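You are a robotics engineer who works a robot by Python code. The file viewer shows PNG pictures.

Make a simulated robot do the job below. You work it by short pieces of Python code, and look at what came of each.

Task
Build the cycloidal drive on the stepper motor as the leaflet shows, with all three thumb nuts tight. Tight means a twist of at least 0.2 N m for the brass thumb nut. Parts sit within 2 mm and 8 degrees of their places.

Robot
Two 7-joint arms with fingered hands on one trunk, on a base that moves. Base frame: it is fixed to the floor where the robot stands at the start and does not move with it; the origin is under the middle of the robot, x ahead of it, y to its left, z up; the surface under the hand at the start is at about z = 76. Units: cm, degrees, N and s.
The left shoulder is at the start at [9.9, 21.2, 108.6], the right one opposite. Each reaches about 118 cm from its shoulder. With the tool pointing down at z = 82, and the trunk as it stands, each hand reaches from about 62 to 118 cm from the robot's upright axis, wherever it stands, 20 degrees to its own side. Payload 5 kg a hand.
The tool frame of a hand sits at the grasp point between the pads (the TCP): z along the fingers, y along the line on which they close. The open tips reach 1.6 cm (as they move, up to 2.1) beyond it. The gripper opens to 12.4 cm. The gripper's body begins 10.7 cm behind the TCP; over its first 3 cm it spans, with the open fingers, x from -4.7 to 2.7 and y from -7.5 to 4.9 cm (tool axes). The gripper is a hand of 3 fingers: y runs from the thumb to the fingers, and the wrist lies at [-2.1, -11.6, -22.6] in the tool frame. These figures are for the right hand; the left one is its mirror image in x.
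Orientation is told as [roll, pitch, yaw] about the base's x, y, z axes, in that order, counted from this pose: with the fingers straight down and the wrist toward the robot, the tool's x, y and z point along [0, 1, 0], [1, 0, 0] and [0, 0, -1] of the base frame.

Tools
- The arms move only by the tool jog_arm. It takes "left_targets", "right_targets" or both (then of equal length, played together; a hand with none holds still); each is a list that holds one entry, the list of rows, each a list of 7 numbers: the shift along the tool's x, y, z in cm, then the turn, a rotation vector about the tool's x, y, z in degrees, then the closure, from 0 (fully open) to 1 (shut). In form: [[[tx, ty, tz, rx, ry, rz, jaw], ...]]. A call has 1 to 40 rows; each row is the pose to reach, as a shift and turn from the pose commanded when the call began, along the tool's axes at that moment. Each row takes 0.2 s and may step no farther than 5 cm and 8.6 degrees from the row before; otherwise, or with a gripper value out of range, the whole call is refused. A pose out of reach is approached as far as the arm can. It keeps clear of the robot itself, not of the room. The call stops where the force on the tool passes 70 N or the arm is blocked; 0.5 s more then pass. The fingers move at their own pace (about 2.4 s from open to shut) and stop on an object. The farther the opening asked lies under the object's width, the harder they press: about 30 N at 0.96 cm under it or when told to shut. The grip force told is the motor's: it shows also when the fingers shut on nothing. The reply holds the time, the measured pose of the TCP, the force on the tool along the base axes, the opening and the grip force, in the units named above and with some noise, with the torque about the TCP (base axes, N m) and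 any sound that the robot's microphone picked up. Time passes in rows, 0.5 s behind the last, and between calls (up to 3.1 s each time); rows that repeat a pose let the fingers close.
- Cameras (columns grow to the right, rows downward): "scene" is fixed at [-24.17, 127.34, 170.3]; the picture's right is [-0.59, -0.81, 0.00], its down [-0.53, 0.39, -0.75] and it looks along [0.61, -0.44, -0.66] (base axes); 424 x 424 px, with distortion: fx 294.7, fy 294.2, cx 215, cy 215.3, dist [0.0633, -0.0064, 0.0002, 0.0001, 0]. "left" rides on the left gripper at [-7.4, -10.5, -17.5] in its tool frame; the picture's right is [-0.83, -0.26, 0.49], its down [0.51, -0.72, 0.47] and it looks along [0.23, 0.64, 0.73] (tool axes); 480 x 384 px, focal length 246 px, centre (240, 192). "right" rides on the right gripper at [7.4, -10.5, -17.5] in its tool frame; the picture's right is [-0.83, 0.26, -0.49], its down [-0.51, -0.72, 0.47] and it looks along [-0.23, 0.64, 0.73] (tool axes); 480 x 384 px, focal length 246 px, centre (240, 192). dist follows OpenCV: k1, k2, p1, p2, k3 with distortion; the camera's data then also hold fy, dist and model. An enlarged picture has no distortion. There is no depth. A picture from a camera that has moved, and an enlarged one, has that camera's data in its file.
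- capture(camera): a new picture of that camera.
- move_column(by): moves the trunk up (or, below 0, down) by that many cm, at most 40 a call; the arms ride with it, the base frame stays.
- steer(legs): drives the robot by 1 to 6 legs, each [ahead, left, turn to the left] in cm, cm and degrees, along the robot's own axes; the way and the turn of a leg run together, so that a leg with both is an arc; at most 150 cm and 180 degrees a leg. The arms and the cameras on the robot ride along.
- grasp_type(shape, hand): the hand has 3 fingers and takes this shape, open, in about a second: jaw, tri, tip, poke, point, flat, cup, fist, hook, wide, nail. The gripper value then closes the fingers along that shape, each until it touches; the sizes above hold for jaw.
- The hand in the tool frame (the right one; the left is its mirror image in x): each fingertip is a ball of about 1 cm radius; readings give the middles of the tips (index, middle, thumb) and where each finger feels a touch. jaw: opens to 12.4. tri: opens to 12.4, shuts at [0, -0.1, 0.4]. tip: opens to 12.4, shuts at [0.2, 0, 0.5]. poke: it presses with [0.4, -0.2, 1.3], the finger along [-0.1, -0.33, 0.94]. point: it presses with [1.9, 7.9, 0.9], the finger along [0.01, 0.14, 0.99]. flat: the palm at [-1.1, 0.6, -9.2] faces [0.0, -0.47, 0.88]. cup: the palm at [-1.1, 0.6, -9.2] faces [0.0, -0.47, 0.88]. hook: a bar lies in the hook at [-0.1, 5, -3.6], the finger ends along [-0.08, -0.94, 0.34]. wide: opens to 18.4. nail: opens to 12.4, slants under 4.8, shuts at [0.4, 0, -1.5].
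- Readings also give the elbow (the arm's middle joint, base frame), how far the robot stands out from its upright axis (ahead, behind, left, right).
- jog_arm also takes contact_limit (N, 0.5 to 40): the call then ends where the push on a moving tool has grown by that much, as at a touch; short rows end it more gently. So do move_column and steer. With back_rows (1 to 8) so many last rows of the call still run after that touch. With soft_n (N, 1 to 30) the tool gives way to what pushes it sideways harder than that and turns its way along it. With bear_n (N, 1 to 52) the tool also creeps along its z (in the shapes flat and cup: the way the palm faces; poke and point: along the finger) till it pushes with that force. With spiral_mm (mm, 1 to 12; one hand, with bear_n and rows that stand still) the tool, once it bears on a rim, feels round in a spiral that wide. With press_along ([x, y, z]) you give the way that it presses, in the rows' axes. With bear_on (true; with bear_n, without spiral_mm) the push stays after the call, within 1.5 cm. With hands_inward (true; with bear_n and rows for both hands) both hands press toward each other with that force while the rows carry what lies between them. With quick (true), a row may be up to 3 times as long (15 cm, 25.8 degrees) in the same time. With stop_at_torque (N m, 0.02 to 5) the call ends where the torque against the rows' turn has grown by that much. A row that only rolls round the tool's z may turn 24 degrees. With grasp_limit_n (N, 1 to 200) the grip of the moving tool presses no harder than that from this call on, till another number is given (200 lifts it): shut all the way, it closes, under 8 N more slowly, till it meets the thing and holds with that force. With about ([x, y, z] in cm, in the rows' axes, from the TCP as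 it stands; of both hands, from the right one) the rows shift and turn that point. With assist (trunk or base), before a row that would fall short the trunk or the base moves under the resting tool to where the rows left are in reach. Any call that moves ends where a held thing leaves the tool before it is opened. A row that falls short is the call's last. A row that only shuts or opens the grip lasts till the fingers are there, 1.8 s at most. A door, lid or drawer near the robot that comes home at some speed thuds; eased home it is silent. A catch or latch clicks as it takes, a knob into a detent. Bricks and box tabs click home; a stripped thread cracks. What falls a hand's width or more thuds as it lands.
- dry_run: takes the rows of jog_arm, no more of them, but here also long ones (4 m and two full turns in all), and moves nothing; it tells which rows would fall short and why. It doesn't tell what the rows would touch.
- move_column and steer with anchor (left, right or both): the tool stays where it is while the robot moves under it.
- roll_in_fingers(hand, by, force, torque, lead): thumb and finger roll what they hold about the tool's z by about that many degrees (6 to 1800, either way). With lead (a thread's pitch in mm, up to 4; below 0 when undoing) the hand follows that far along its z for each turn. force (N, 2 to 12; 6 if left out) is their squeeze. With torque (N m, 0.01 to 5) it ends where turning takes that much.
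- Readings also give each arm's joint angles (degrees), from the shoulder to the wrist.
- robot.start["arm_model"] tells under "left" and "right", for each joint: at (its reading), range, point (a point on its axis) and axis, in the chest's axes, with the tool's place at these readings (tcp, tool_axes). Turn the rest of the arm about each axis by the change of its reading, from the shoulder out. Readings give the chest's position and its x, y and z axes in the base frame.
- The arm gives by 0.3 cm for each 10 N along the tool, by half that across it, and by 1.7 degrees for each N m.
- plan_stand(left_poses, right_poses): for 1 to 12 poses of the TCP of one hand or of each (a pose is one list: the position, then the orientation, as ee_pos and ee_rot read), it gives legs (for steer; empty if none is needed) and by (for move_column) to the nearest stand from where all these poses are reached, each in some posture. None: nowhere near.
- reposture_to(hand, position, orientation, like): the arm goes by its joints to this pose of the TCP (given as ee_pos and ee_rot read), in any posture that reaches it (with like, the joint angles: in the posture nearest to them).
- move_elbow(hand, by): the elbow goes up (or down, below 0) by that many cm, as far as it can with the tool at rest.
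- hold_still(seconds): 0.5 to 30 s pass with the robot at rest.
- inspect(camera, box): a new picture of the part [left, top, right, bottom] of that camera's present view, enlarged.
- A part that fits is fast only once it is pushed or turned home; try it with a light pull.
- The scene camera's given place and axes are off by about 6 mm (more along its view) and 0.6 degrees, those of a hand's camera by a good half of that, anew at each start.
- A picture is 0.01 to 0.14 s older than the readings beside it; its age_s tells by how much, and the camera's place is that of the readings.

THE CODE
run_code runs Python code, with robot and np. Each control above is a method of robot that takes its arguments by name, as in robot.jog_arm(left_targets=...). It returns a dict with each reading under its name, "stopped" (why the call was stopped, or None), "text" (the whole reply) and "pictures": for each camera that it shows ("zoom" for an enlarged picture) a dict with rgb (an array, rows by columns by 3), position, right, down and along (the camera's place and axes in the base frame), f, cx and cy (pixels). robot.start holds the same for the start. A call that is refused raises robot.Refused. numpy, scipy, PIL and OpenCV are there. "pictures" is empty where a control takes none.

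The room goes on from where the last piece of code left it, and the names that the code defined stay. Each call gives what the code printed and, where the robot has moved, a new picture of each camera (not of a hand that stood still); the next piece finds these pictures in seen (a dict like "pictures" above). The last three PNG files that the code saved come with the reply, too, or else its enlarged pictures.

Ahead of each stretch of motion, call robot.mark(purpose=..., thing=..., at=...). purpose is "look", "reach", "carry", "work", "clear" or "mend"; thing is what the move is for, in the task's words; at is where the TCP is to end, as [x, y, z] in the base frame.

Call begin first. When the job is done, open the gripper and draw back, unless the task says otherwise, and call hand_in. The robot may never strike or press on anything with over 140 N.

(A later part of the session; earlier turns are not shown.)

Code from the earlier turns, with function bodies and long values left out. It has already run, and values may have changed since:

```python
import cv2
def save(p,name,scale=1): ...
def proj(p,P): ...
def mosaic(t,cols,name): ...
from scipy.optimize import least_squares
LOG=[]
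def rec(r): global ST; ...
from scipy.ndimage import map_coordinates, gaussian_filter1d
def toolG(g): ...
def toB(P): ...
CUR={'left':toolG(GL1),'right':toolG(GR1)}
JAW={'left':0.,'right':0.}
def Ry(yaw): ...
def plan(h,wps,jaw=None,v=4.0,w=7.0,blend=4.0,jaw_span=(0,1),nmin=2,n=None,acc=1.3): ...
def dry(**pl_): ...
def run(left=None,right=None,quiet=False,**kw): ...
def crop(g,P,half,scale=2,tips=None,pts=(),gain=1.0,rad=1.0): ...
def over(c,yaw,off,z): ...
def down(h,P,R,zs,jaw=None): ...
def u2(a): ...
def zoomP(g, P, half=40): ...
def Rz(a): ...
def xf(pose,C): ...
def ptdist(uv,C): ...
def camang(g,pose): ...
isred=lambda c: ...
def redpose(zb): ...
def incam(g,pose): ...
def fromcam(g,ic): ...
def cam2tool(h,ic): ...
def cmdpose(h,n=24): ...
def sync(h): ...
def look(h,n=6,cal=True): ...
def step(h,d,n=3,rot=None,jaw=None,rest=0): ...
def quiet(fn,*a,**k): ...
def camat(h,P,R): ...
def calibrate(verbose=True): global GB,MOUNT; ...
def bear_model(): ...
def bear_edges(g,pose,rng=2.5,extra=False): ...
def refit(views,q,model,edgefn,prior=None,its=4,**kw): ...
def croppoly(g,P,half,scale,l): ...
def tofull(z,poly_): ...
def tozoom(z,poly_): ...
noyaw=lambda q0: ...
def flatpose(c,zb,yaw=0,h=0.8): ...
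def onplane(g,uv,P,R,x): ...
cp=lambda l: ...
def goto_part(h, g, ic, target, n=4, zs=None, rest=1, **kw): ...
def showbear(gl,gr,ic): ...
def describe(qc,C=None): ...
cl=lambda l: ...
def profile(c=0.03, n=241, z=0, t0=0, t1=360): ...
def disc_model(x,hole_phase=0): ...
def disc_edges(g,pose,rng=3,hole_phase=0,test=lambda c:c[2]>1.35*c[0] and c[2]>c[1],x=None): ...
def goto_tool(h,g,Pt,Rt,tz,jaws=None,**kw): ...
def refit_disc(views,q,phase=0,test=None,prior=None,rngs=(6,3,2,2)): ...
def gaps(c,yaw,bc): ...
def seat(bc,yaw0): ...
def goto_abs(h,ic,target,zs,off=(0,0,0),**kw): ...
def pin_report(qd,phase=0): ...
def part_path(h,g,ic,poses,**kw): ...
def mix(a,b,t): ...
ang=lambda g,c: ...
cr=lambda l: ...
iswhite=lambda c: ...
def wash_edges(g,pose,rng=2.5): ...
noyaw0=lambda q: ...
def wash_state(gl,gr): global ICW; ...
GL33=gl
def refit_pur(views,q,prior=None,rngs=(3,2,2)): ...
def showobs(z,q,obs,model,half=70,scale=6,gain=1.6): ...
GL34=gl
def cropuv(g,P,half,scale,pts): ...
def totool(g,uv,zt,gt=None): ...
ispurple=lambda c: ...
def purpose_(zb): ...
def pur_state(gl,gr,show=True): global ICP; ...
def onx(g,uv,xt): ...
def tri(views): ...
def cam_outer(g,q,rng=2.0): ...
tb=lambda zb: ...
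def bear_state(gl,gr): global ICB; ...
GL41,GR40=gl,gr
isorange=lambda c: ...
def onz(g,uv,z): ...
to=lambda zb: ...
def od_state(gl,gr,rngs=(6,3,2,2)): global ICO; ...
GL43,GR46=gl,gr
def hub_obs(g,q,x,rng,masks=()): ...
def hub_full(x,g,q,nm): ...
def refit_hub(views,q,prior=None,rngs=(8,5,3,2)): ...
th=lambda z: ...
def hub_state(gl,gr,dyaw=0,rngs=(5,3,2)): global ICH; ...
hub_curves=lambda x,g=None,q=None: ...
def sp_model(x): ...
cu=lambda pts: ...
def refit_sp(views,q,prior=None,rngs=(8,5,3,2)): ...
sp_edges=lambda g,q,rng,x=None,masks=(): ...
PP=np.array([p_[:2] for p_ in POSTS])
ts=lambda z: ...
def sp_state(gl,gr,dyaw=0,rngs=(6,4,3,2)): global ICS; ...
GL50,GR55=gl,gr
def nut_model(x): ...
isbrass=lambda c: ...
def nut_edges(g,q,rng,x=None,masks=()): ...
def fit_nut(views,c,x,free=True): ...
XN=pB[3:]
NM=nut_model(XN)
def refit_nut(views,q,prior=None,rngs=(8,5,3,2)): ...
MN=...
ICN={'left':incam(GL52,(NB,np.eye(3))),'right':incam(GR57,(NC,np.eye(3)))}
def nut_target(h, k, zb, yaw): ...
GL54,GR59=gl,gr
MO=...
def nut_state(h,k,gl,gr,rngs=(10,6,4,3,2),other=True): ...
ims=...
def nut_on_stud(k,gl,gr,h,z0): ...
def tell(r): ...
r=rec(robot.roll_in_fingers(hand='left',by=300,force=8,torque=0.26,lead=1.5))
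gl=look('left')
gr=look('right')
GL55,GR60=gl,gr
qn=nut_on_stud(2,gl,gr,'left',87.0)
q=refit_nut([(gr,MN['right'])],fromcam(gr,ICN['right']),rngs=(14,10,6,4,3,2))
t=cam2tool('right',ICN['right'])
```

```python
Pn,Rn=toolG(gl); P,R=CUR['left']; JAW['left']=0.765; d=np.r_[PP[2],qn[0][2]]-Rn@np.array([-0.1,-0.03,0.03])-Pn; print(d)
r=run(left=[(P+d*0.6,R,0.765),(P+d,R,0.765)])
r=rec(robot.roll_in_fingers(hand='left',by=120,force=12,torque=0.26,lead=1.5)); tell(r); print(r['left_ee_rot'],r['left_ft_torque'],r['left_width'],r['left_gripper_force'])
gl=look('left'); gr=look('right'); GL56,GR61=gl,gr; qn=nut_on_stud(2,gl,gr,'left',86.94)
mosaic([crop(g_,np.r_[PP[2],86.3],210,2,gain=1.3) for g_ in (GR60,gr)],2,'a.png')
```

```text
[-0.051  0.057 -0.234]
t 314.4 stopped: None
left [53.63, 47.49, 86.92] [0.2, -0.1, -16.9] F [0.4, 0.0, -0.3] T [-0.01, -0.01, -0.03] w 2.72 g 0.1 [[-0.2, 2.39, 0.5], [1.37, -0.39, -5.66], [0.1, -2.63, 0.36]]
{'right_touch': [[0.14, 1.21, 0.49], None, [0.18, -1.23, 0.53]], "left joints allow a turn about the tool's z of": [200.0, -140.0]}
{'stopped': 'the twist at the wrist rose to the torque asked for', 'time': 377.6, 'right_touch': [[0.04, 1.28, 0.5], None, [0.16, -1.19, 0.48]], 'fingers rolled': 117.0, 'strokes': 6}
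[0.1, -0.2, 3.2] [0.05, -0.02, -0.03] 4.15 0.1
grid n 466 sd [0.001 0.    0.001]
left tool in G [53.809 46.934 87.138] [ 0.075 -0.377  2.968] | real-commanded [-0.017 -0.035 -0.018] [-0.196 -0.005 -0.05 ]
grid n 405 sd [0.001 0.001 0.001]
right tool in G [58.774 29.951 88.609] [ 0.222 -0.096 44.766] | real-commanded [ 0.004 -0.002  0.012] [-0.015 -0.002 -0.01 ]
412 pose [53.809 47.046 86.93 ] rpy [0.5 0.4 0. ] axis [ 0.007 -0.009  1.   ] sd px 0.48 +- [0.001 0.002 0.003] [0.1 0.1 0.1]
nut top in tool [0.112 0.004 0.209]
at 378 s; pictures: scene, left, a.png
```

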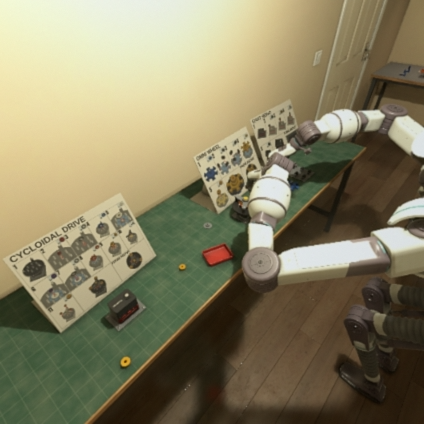

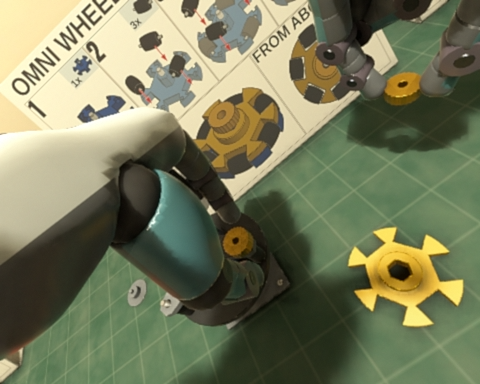

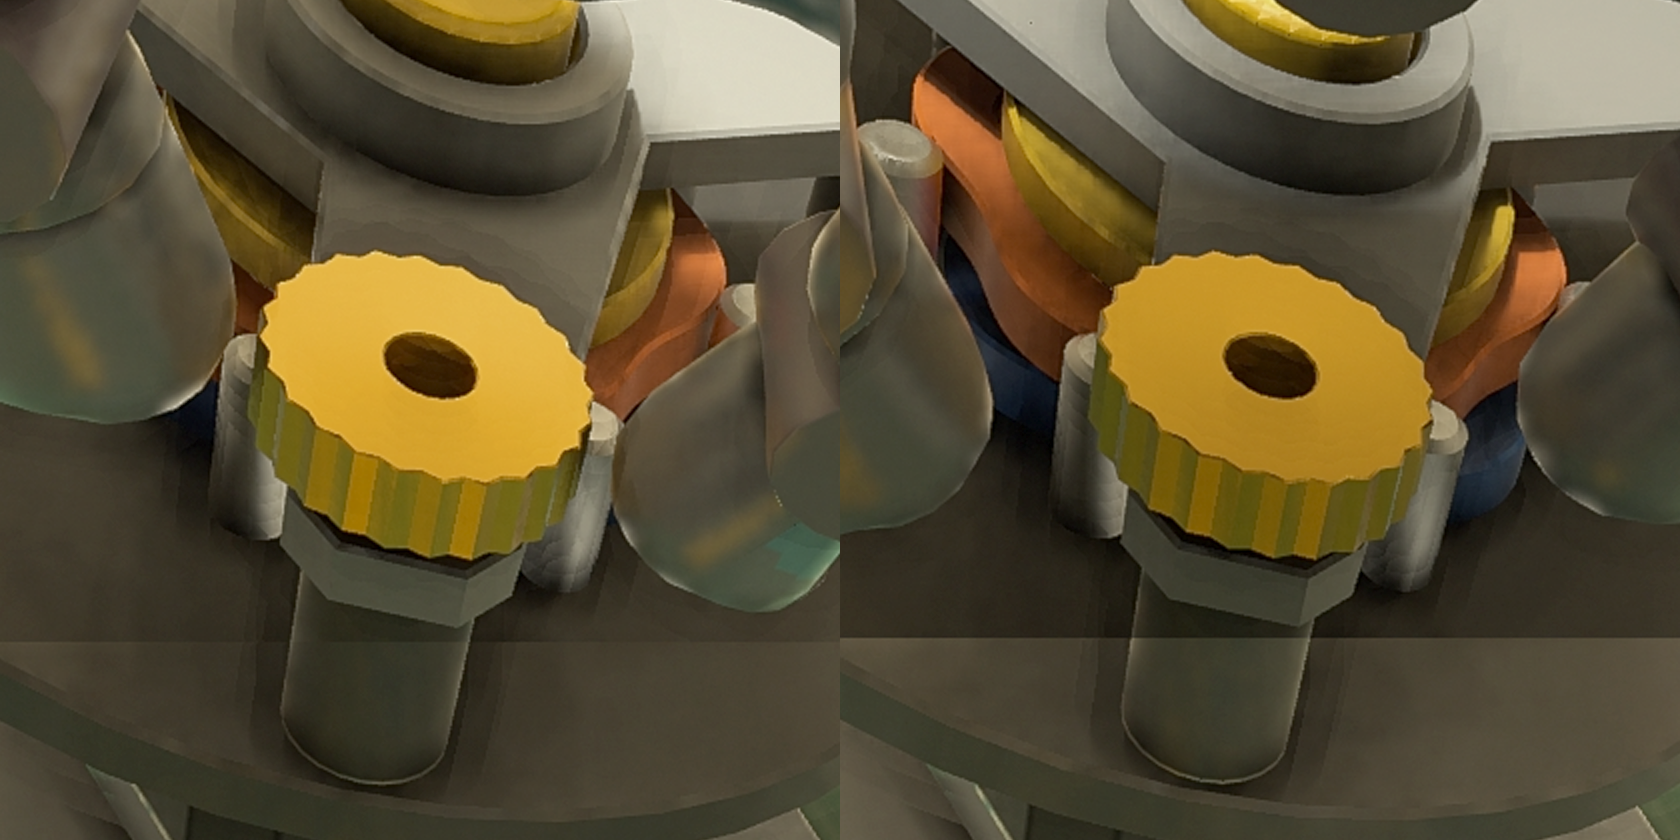

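```python
def wrist_tight(h,k,g,ztop,deg=20,stepdeg=1.0,T=0.3,off=None,grip=25,c0=None):
    Pn,Rn=toolG(g); P,R=CUR[h]; off=np.array([-0.1 if h=='left' else 0.1,-0.02,0.08]) if off is None else off
    A=np.r_[PP[k],ztop]; d=A-Rn@off-Pn; print('shift',d); c0=JAW[h] if c0 is None else c0
    r=run(**{h:[(P+d*0.6,R,c0),(P+d,R,0.76),(P+d,R,0.82),(P+d,R,1.0),(P+d,R,1.0),(P+d,R,1.0)]},grasp_limit_n=grip)
    return r
def wrist_turn(h,deg,stepdeg=1.0,T=0.3):
    P,R=CUR[h]; A=P+R@np.array([-0.1 if h=='left' else 0.1,-0.02,0]); ps=[]
    for a in np.arange(stepdeg,deg+1e-6,stepdeg): Q=Rz(-a); ps.append((A+Q@(P-A),Q@R,1.0))
    return run(**{h:ps},stop_at_torque=T)
r=wrist_tight('left',2,gl,86.93,c0=0.68)
print(r['left_ft_torque'])
r=wrist_turn('left',20)
ts_=[rec(robot.hold_still(seconds=0.5))['left_ft_torque'] for i in range(1)]; print(ts_,ST['left_mean force'])
gl=look('left'); gr=look('right')
mosaic([crop(g_,np.r_[PP[2],86.3],210,2,gain=1.3) for g_ in (GR61,gr)],2,'a.png')
```

```text
shift [ 0.016  0.208 -0.128]
t 379.8 stopped: None
left [53.88, 47.37, 86.97] [0.1, -0.2, 3.2] F [2.5, -0.9, 0.1] T [0.01, -0.03, 0.01] w 2.14 g 25.6 [[-0.15, 1.83, 0.48], [1.24, -0.42, -7.0], [0.03, -2.16, 0.31]]
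{'left_mean force': [1.99, -0.3, -0.05], 'left_touch': [[-0.05, 1.22, 0.55], None, [0.01, -1.28, 0.28]], 'right_mean force': [0.09, -0.16, -0.48], 'right_touch': [[0.12, 1.3, 0.52], None, [0.14, -1.22, 0.51]], "left joints allow a turn about the tool's z of": [220.0, -120.0]}
[0.01, -0.03, 0.01]
t 385.8 stopped: None
left [53.79, 47.41, 87.08] [0.5, -0.5, -16.8] F [2.1, -0.4, -0.1] T [0.01, -0.11, 0.25] w 2.09 g 24.6 [[-0.15, 1.83, 0.48], [1.24, -0.27, -7.11], [-0.13, -2.02, 0.29]]
{'left_touch': [[-0.26, 1.21, 0.52], None, [-0.03, -1.28, 0.26]], 'right_touch': [[0.12, 1.21, 0.49], None, [0.23, -1.22, 0.38]], "left joints allow a turn about the tool's z of": [200.0, -140.0]}
[[0.0, -0.02, 0.23]] [3.19, -0.49, 0.14]
grid n 546 sd [0.001 0.    0.001]
left tool in G [53.913 47.121 86.999] [  0.512  -0.61  -16.805] | real-commanded [ 0.054 -0.05   0.003] [ 0.203 -0.281  0.181]
grid n 401 sd [0.001 0.001 0.001]
right tool in G [58.818 29.92  88.572] [ 0.258 -0.083 44.759] | real-commanded [ 0.009 -0.04  -0.028] [-0.025  0.013 -0.027]
at 386 s; pictures: scene, left, a.png
```

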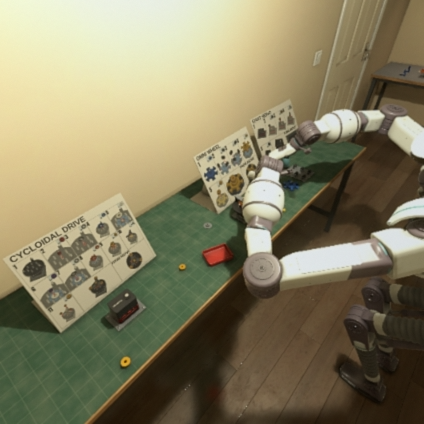

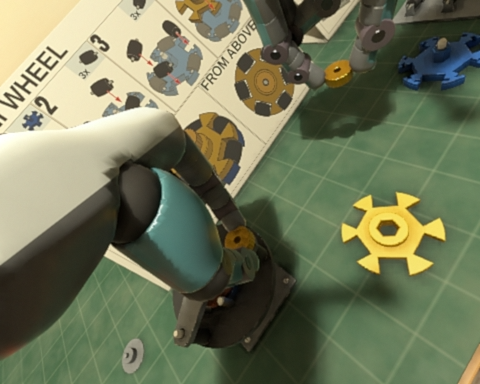

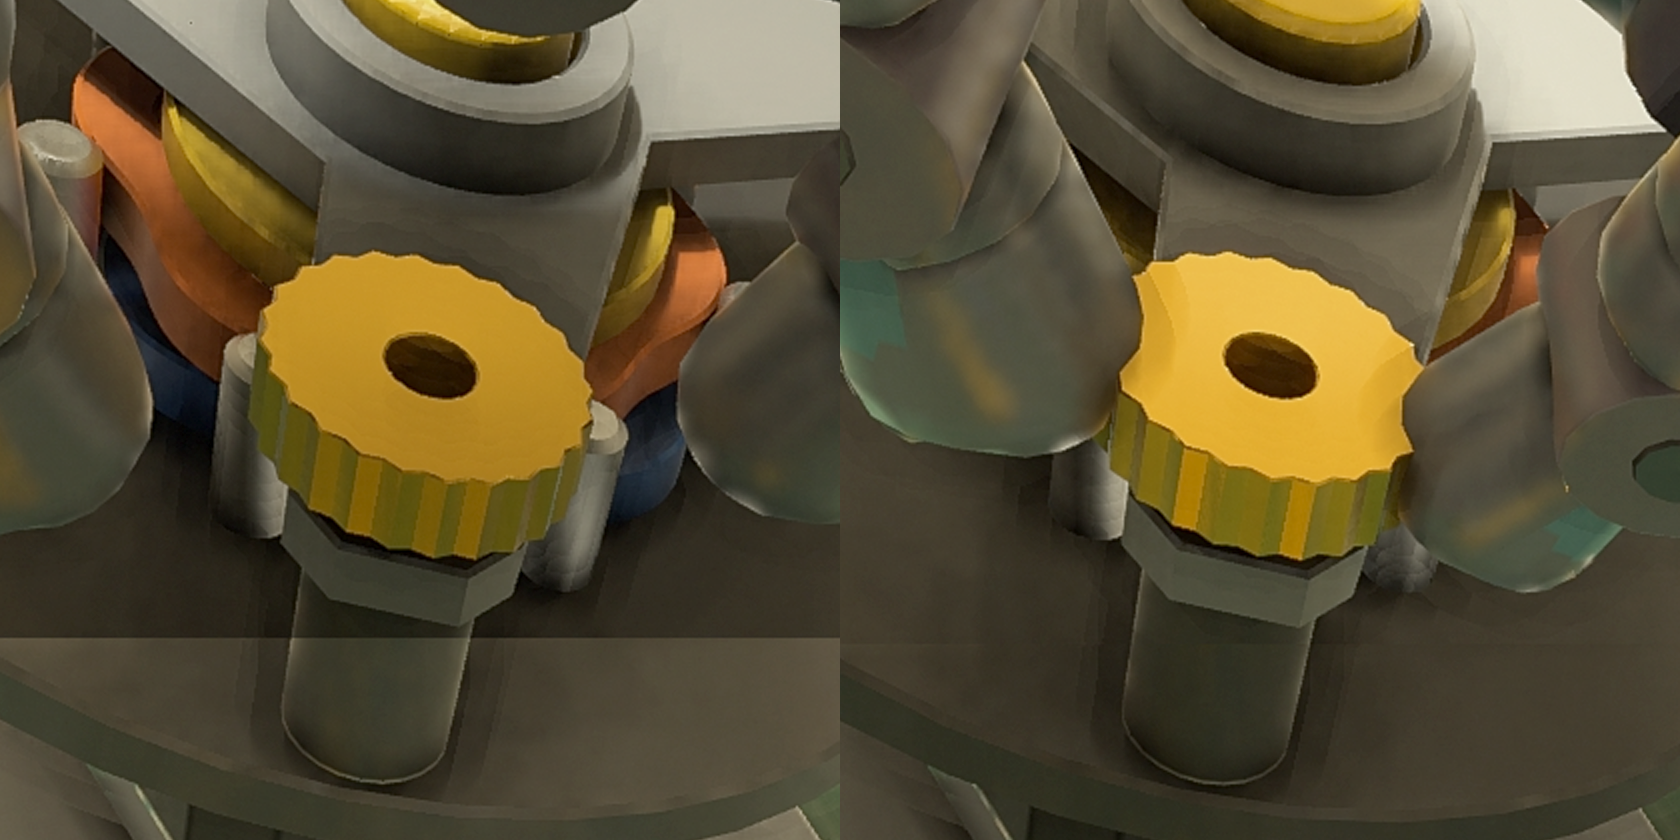

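```python
GR62=gr
r=wrist_turn('left',20,T=0.09)
ts_=[rec(robot.hold_still(seconds=0.5))['left_ft_torque'] for i in range(1)]; print(ts_,ST['left_mean force'],ST.get('sound'))
gl=look('left'); gr=look('right')
mosaic([crop(g_,np.r_[PP[2],86.3],210,2,gain=1.3) for g_ in (GR62,gr)],2,'a.png')
```

```text
t 390.7 stopped: None
left [53.89, 47.3, 86.99] [0.1, -0.3, -36.7] F [2.0, -3.2, -0.3] T [-0.05, -0.05, 0.17] w 2.11 g 24.7 [[-0.28, 1.68, 0.44], [1.24, -0.27, -7.11], [0.1, -2.05, 0.17]]
{'left_touch': [[-0.16, 1.13, 0.56], None, [0.05, -1.27, 0.21]], 'right_touch': [[0.14, 1.3, 0.47], None, [0.17, -1.24, 0.37]], "left joints allow a turn about the tool's z of": [180.0, -160.0]}
[[-0.01, -0.05, 0.15]] [1.3, -3.25, 0.65] None
grid n 514 sd [0.001 0.    0.001]
left tool in G [53.922 46.995 86.973] [  0.082  -0.321 -36.837] | real-commanded [ 0.033 -0.204 -0.011] [-0.083  0.174  0.16 ]
grid n 420 sd [0.001 0.001 0.001]
right tool in G [58.799 29.897 88.592] [ 0.262 -0.104 44.759] | real-commanded [-0.004 -0.067 -0.013] [-0.014  0.052 -0.015]
at 391 s; pictures: scene, left, a.png
```

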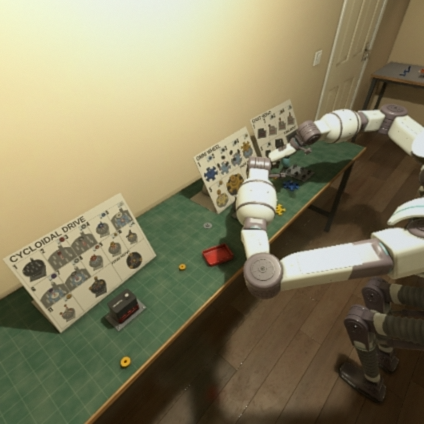

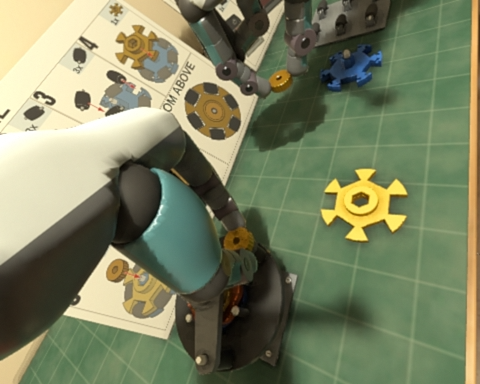

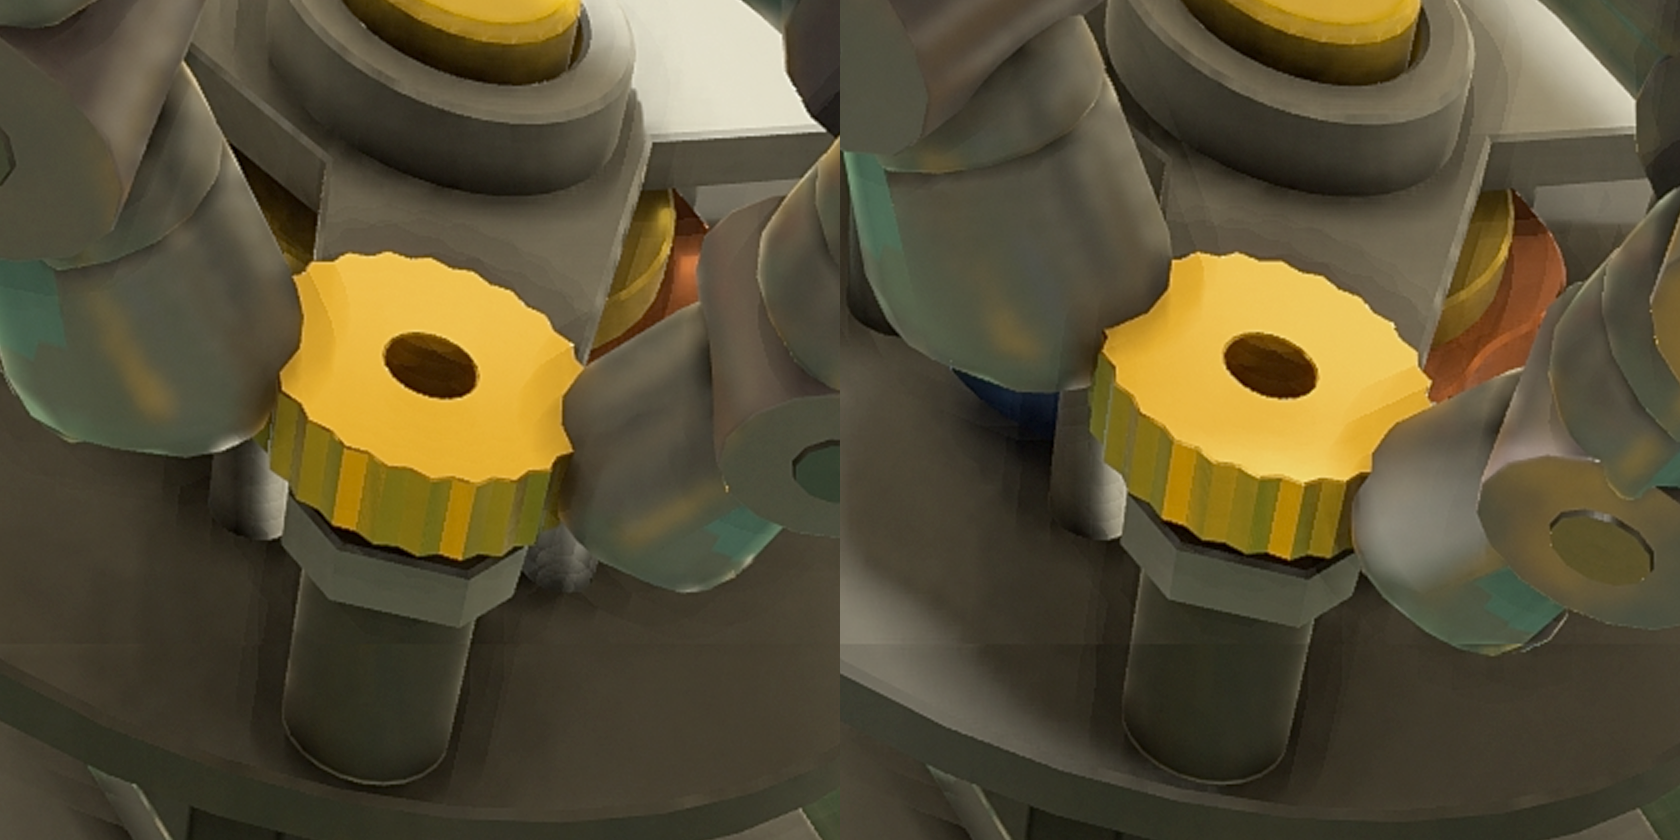

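```python
GR63=gr
for r_ in LOG[-8:]:
    print(r_['time'],r_['stopped'],r_['left_ft_torque'],r_['left_gripper_force'],[l for l in r_['text'].split('\n') if not l.startswith(('left','right','trunk','robot','stands','chest','time'))])
def knurl(g,k,z,a0=-80,a1=80,far=False):
    a=camang(g,(np.r_[PP[k],z],np.eye(3)))+(180 if far else 0); th=np.arange(a+a0,a+a1,0.5); rr=np.linspace(1.08,1.36,57)
    X=np.r_[PP[k],z-0.01]+rr[None,:,None]*np.array([u2(t) for t in th])[:,None,:]
    uv=(proj(g,X.reshape(-1,3))-0.5).astype(np.float32).reshape(len(th),len(rr),2)
    I=cv2.remap(g['rgb'],uv[...,0],uv[...,1],cv2.INTER_CUBIC).astype(float); v=I[...,0]; m=(v-v[:,-5:].mean(1)[:,None])/(v[:,:5].mean(1)-v[:,-5:].mean(1))[:,None]
    e=np.clip(m,0,1).sum(1); e-=gaussian_filter1d(e,15); c=(e*np.exp(24j*np.radians(th))).sum()
    return np.degrees(np.angle(c))/24%15,abs(c)/len(th)
for nm,z_ in (('GR60',86.937),('GR61',86.93),('GR62',86.93),('GR63',86.93)): print(nm,np.round(knurl(globals()[nm],2,z_,-35,35,True),2))
for nm,gl_,gr_ in (('55',GL55,GR60),('56',GL56,GR61),('now',gl,gr)):
    ms=[m+proj(gr_,np.r_[PP[2],86.93])[0]-MO['left'][1] for m in MO['left'][0]]
    o=[uv for k,uv in nut_edges(gr_,(np.r_[PP[2],86.93],np.eye(3)),3) if k==1][0]
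    s=least_squares(lambda z:ptdist(o,proj(gr_,NM[1]+np.r_[53.81,47.047,z[0]])),[86.93],loss='soft_l1'); print(nm,s.x)
o=[uv for k,uv in nut_edges(GR62,(np.r_[PP[2],86.93],np.eye(3)),3) if k==1][0]; print(least_squares(lambda z:ptdist(o,proj(GR62,NM[1]+np.r_[53.81,47.047,z[0]])),[86.93],loss='soft_l1').x)
save(crop(gl,np.r_[PP[2],86.3],210,2,gain=1.5),'a.png')
```

```text
313.6 None [-0.04, 0.0, 0.02] 0.1 ['fingers rolled: 298.0', 'strokes: 11']
314.4 None [-0.01, -0.01, -0.03] 0.1 []
377.6 the twist at the wrist rose to the torque asked for [0.05, -0.02, -0.03] 0.1 ['fingers rolled: 117.0', 'strokes: 6', 'stopped: the twist at the wrist rose to the torque asked for']
379.8 None [0.01, -0.03, 0.01] 25.6 []
385.8 None [0.01, -0.11, 0.25] 24.6 []
386.3 None [0.0, -0.02, 0.23] 24.8 []
390.7 None [-0.05, -0.05, 0.17] 24.7 []
391.2 None [-0.01, -0.05, 0.15] 25.0 []
GR60 [5.02 2.43]
GR61 [6.37 2.39]
GR62 [1.09 2.16]
GR63 [12.23  2.32]
55 [86.933]
56 [86.921]
now [86.926]
[86.926]
at 391 s; pictures: a.png
```

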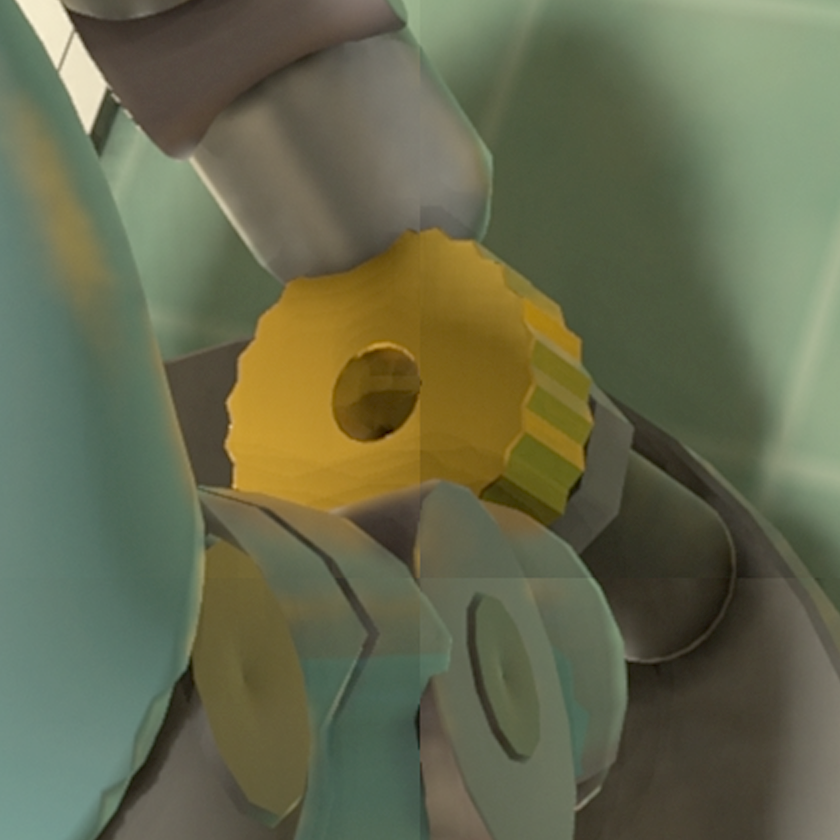

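```python
P,R=CUR['left']; P2=P+np.array([0.03,-0.1,0])
r=run(left=[(P2,R,0.97)]*4,grasp_limit_n=60); print(r['left_ft_torque'],r['left_gripper_force'])
gr=look('right'); print(np.round(knurl(gr,2,86.93,-35,35,True),2))
save(crop(gr,np.r_[PP[2],86.3],210,2,gain=1.3),'a.png')
```

```text
t 392.3 stopped: None
left [53.91, 47.32, 86.99] [0.1, -0.3, -36.6] F [1.9, -2.9, 1.3] T [-0.05, -0.05, 0.19] w 2.06 g 30.3 [[-0.34, 1.74, 0.43], [1.24, -0.27, -7.11], [0.12, -2.12, 0.28]]
{'left_mean force': [1.4, -3.14, 0.6], 'left_touch': [[-0.32, 1.05, 0.47], None, [0.03, -1.29, 0.27]], 'right_mean force': [-0.2, -0.12, -0.17], 'right_touch': [[0.18, 1.32, 0.55], None, [0.26, -1.12, 0.51]], "left joints allow a turn about the tool's z of": [180.0, -160.0]}
[-0.05, -0.05, 0.19] 30.3
grid n 421 sd [0.001 0.001 0.001]
right tool in G [58.799 29.9   88.593] [ 0.257 -0.1   44.758] | real-commanded [ 0.04  -0.055  0.012] [ 0.005  0.01  -0.036]
[12.3   2.29]
at 392 s; pictures: scene, a.png
```

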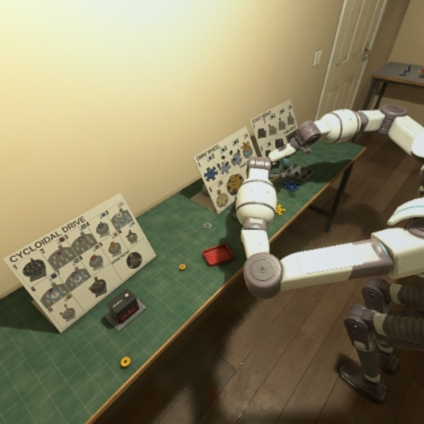

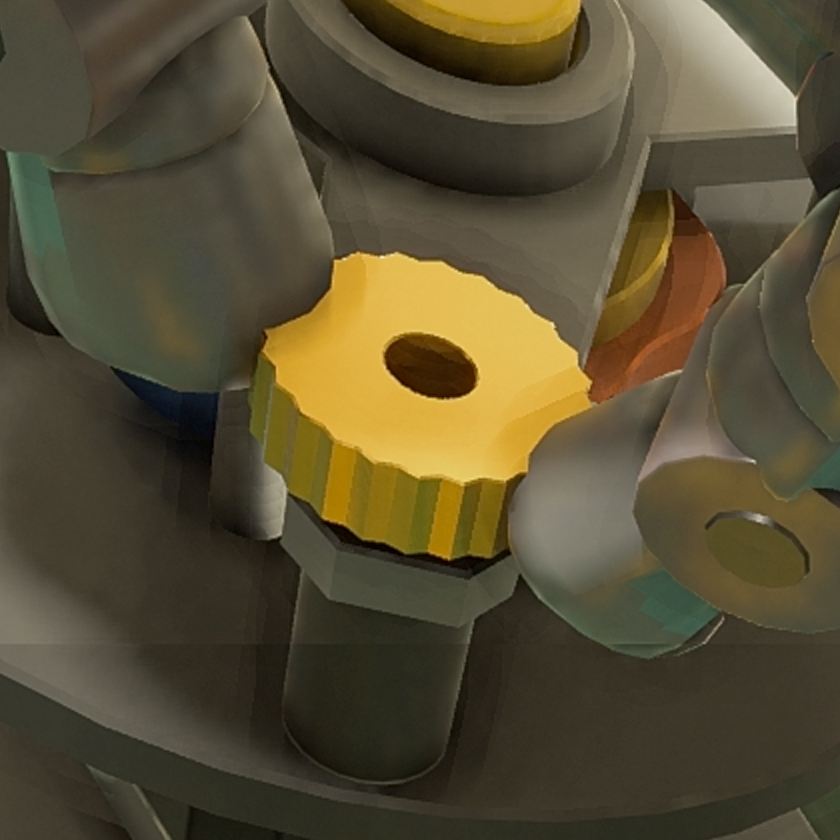

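```python
def wrist_turn(h,deg,stepdeg=1.0,T=0.3,c=0.97,rest=0):
    P,R=CUR[h]; A=P+R@np.array([-0.1 if h=='left' else 0.1,-0.02,0]); ps=[]
    for a in np.arange(stepdeg,deg+1e-6,stepdeg): Q=Rz(-a); ps.append((A+Q@(P-A),Q@R,c))
    return run(**{h:ps+[ps[-1]]*rest},stop_at_torque=T,quiet=True)
def knurl_now(h,k,z,a0=-35,a1=35,far=True,ref=None):
    zz=zoomP(ref,np.r_[PP[k],z]); return knurl(zz,k,z,a0,a1,far)
print(np.round(knurl_now('right',2,86.93,ref=gr),2))
for i in range(2):
    r=wrist_turn('left',4,T=0.16); print(r['time'],r['stopped'],r['left_ee_rot'],r['left_ft_torque'],r['left_contact_force'],r['left_gripper_force'],r['left_fingertips'],r['left_touch'])
    gr=look('right',cal=False); print('knurl',np.round(knurl(gr,2,86.93,-10,50,True),2))
    if r['stopped'] or r['left_ft_torque'][2]>0.3: break
save(crop(gr,np.r_[PP[2],86.3],210,2,gain=1.3),'a.png')
```

```text
[12.34  2.34]
393.4 None [0.1, -0.7, -40.3] [-0.02, 0.0, 0.19] [0.7, -0.1, 1.4] 29.5 [[-0.34, 1.74, 0.43], [1.24, -0.27, -7.11], [-0.07, -2.09, 0.28]] [[-0.26, 1.06, 0.46], None, [-0.05, -1.34, 0.24]]
grid n 422 sd [0.001 0.001 0.001]
right tool in G [58.793 29.93  88.592] [ 0.241 -0.101 44.764] | real-commanded [ 0.02  -0.02   0.007] [-0.015  0.033 -0.019]
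code174:8: RuntimeWarning: divide by zero encountered in divide
  I=cv2.remap(g['rgb'],uv[...,0],uv[...,1],cv2.INTER_CUBIC).astype(float); v=I[...,0]; m=(v-v[:,-5:].mean(1)[:,None])/(v[:,:5].mean(1)-v[:,-5:].mean(1))[:,None]
code174:8: RuntimeWarning: invalid value encountered in divide
  I=cv2.remap(g['rgb'],uv[...,0],uv[...,1],cv2.INTER_CUBIC).astype(float); v=I[...,0]; m=(v-v[:,-5:].mean(1)[:,None])/(v[:,:5].mean(1)-v[:,-5:].mean(1))[:,None]
knurl [nan nan]
394.4 None [0.3, -0.4, -44.4] [-0.03, -0.03, 0.19] [-0.8, -1.3, -0.2] 30.3 [[-0.34, 1.74, 0.43], [1.24, -0.27, -7.11], [-0.07, -2.09, 0.28]] [[-0.2, 1.11, 0.54], None, [-0.06, -1.4, 0.3]]
grid n 422 sd [0.001 0.001 0.001]
right tool in G [58.796 29.917 88.591] [ 0.245 -0.1   44.761] | real-commanded [ 0.012 -0.053 -0.003] [-0.025  0.025 -0.017]
knurl [13.33  2.29]
at 394 s; pictures: scene, left, a.png
```

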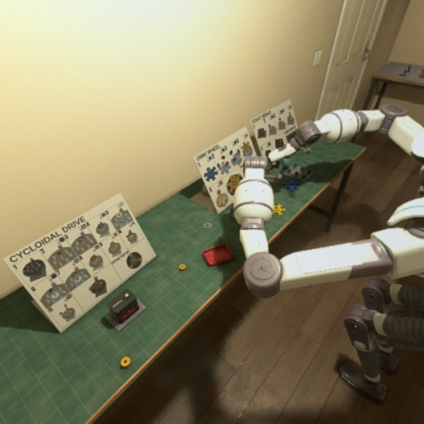

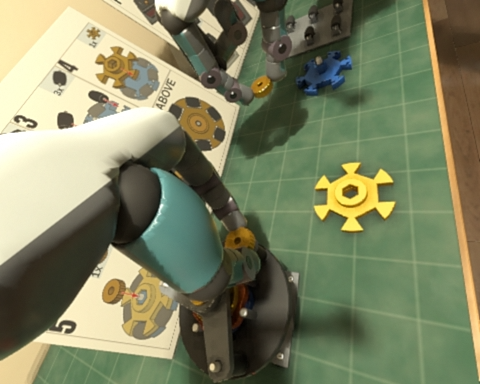

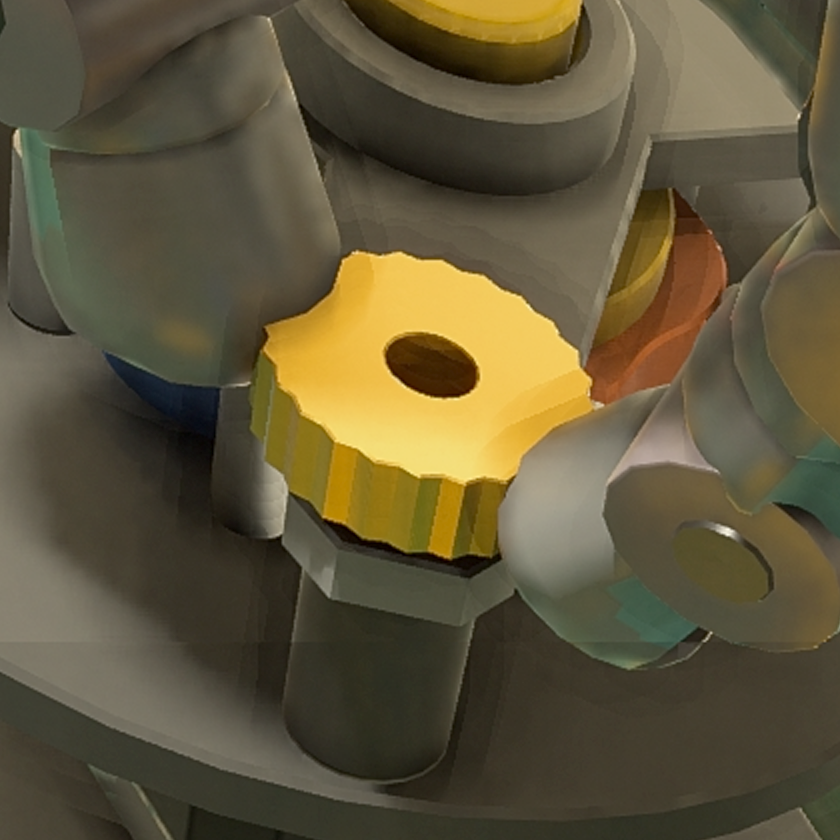

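```python
P,R=CUR['left']
robot.mark(purpose='clear',thing='brass thumb nut',at=list(toB(P+[0,0,4])))
r=run(left=[(P,R,0.705)]*2+down('left',P,R,P[2]+np.array([0.5,1.5,2.8,3.7,4.0]),jaw=0.705),grasp_limit_n=6)
gl=look('left'); gr=look('right'); GL57,GR64=gl,gr; qn=nut_on_stud(2,gl,gr,'left',86.93); print('knurl',np.round(knurl(gr,2,86.93,-35,35,True),2))
q=refit_nut([(gr,MN['right'])],fromcam(gr,ICN['right']),rngs=(6,4,3,2)); ICN['right']=incam(gr,q); print(cam2tool('right',ICN['right'])[0])
Xs=[]
for g in (GL33,GL34,GR40,GR46,GR55):
    uv=proj(g,np.array([45,93.3,77.3]))[0]; print(uv.round(0))
YNA=-40; NA=np.array([45.0,93.3,77.3]); PA=over(NA,YNA,(-0.1,0),80.0)
Rc=Ry(YNA)@MOUNT['left'][1]; pc=PA+Ry(YNA)@MOUNT['left'][0]; v=Rc.T@(np.r_[PP[1],87]-pc); print('stud in the left picture',240+246*v[0]/v[2],192+246*v[1]/v[2])
mosaic([crop(g,NA,150,2.5,gain=1.3,pts=[C+NA for C in NM]) for g in (GL33,GL34,GR46,GR55)],2,'a.png')
```

```text
t 397.2 stopped: None
left [53.82, 47.21, 90.95] [0.4, -0.4, -44.8] F [0.0, 0.2, 0.1] T [0.04, -0.02, -0.01] w 3.8 g 0.1 [[-0.11, 2.8, 0.5], [1.27, -0.4, -5.72], [-0.03, -2.89, 0.25]]
{'right_touch': [[0.07, 1.31, 0.57], None, [0.15, -1.07, 0.44]], "left joints allow a turn about the tool's z of": [170.0, -170.0]}
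grid n 579 sd [0.001 0.    0.001]
left tool in G [53.86  46.983 91.001] [  0.304  -0.377 -44.819] | real-commanded [-0.093 -0.108  0.009] [ 0.071 -0.025  0.184]
grid n 453 sd [0.001 0.    0.001]
right tool in G [58.78  29.94  88.612] [ 0.23  -0.101 44.763] | real-commanded [-0.004 -0.03   0.015] [-0.034 -0.005 -0.009]
395 pose [53.813 47.047 86.924] rpy [ 0.4 -0.8 -0. ] axis [-0.013 -0.006  1.   ] sd px 0.59 +- [0.001 0.001 0.002] [0.1 0.1 0.2]
nut top in tool [-0.008 -0.106  4.077]
knurl [12.98  2.34]
201 pose [58.814 30.072 88.112] rpy [-2.   0.8  1.9] axis [0.012 0.036 0.999] sd px 1.14 +- [0.035 0.007 0.053] [0.7 0.4 0.3]
[0.068 0.116 0.501]
[ 567. 2134.]
[ 402. 2146.]
[-62. 101.]
[24. 54.]
[-612.  388.]
stud in the left picture 314.08836754577214 -91.44345613510268
at 397 s; pictures: scene, left, a.png
```

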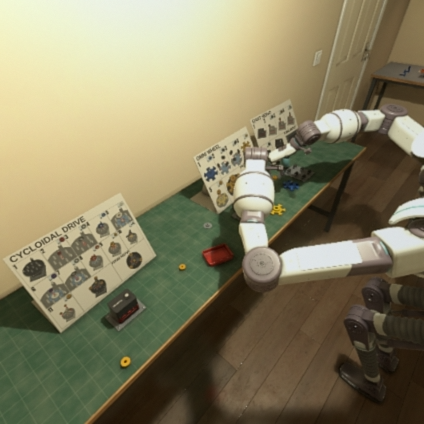

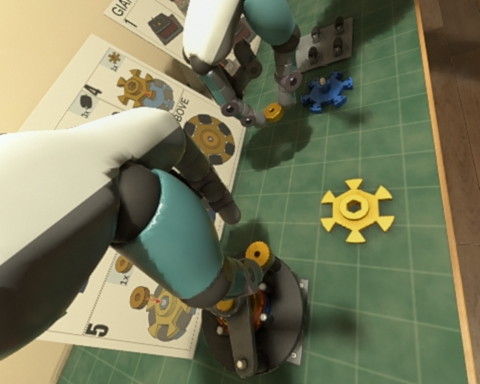

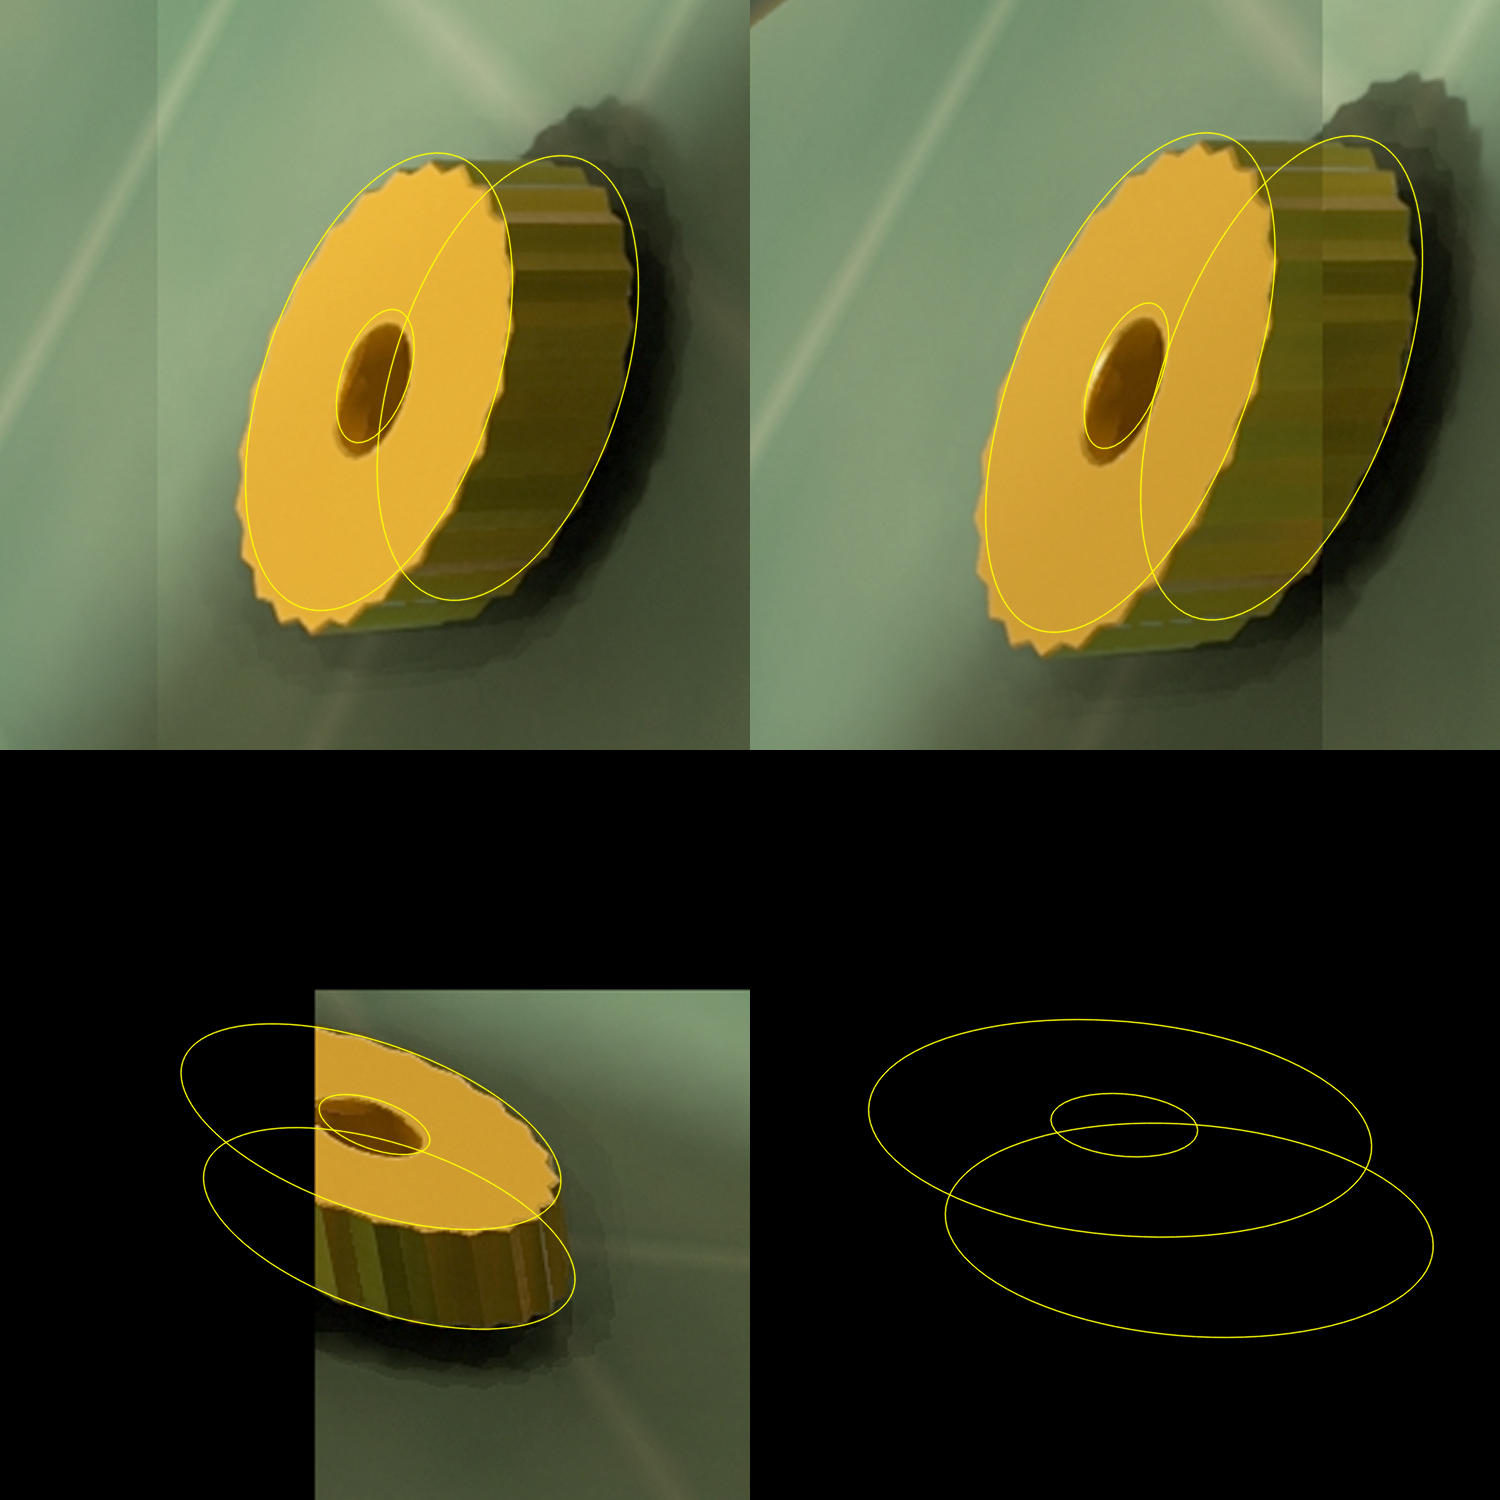

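```python
pA=fit_nut([GL33,GL34,GR46],NA,XN,free=False); NA=pA[:3].copy()
LW2=np.array([58,75,88.5]); Rc=Ry(-45)@MOUNT['left'][1]; pc=LW2+Ry(-45)@MOUNT['left'][0]; v=Rc.T@(np.r_[PP[1],87]-pc); print('stud in the left picture',240+246*v[0]/v[2],192+246*v[1]/v[2])
t=cam2tool('right',ICN['right']); ICN['right']=(ICN['right'][0],MOUNT['right'][1].T@np.array([[1,0,0],[0,-1,0],[0,0,-1.]]))   # take the nut as level
Pt,Rt=nut_target('right',1,86.85,43); print(Pt)
robot.mark(purpose='carry',thing='brass thumb nut',at=list(toB(Pt-[0,0,0.8])))
pl=plan('left',[(CUR['left'][0]+[2,14,0],-45),(LW2,-45)],v=3.4)
pr=plan('right',[([56.5,38,90.3],44),(np.r_[Pt[:2],90.3],Rt),(Pt+[0,0,0.5],Rt)],v=2.6,blend=[4,1.1],acc=0.8)
pr+=down('right',Pt,Rt,Pt[2]+np.array([0.25,0.06,0,0])); pr=[(CUR['right'][0],CUR['right'][1],JAW['right'])]*2+pr
n=max(len(pl),len(pr)); pl+= [pl[-1]]*(n-len(pl)); pr+=[pr[-1]]*(n-len(pr))
for a,b in zip(pl,pr): print(a[0].round(1),b[0].round(1))
d=dry(left=pl,right=pr); assert 'every row' in d['text']
r=run(left=pl,right=pr)
gl=look('left'); gr=look('right'); GL58,GR65=gl,gr
q=fromcam(gr,ICN['right'])
mosaic([crop(g,q[0]-[0,0,0.7],210,2,gain=1.3,pts=[xf(q,C) for C in NM]) for g in (gl,gr)],2,'a.png'); QREF=q
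```

```text
[44.943 93.249 77.3    1.215  0.352  0.927] 477 0.36
stud in the left picture 373.73133926778087 75.82006271570326
[51.761 55.691 88.651]
[54.1 48.  91. ] [58.8 30.  88.6]
[54.4 50.1 91. ] [58.8 30.  88.6]
[54.8 53.3 91. ] [58.6 30.5 88.7]
[55.3 56.6 91. ] [58.3 31.7 89. ]
[55.8 59.8 90.9] [57.7 33.7 89.4]
[56.2 63.1 90.6] [57.  36.1 89.8]
[56.7 66.3 90.1] [56.4 38.5 90.1]
[57.2 69.5 89.5] [55.7 40.9 90.3]
[57.6 72.6 88.9] [55.1 43.4 90.3]
[57.9 74.4 88.6] [54.4 45.8 90.3]
[58.  75.  88.5] [53.8 48.3 90.3]
[58.  75.  88.5] [53.1 50.7 90.3]
[58.  75.  88.5] [52.4 53.1 90.3]
[58.  75.  88.5] [51.9 55.  90.3]
[58.  75.  88.5] [51.8 55.7 89.5]
[58.  75.  88.5] [51.8 55.7 89.2]
[58.  75.  88.5] [51.8 55.7 88.9]
[58.  75.  88.5] [51.8 55.7 88.7]
[58.  75.  88.5] [51.8 55.7 88.7]
[58.  75.  88.5] [51.8 55.7 88.7]
dry {'left': 20, 'right': 20} ['every row is in reach', 'left fingertips at the last pose, as now bent (base frame): [[59.8, 73.2, 88.0], [58.5, 76.5, 94.2], [55.8, 77.3, 88.2]]', 'right fingertips at the last pose, as now bent (base frame): [[53.1, 57.5, 88.1], [52.4, 54.8, 95.7], [50.2, 54.6, 88.3]]']
t 401.3 stopped: None
left [58.04, 75.26, 88.45] [0.1, 0.0, -44.7] F [0.2, 0.0, -0.3] T [0.02, 0.01, 0.0] w 3.8 g 0.1 [[-0.11, 2.8, 0.5], [1.27, -0.4, -5.72], [-0.03, -2.89, 0.25]]
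right [51.65, 56.02, 88.69] [-0.1, -0.2, 43.3] F [0.2, -0.2, 0.4] T [-0.03, 0.0, 0.01] w 2.21 g 5.7 [[0.23, 2.04, 0.53], [-1.29, -0.29, -7.07], [0.12, -2.13, 0.27]]
{'right_touch': [[0.11, 1.17, 0.47], None, [0.19, -1.2, 0.55]], "left joints allow a turn about the tool's z of": [120.0, -220.0], "right joints allow a turn about the tool's z of": [140.0, -190.0]}
grid n 424 sd [0.001 0.001 0.001]
left tool in G [58.077 74.956 88.548] [  0.151   0.051 -44.876] | real-commanded [ 0.068 -0.047  0.048] [ 0.143 -0.068  0.125]
grid n 723 sd [0. 0. 0.]
right tool in G [51.779 55.648 88.699] [-0.127 -0.173 43.19 ] | real-commanded [0.011 0.006 0.05 ] [ 0.072 -0.173  0.2  ]
at 401 s; pictures: scene, right, left, a.png
```

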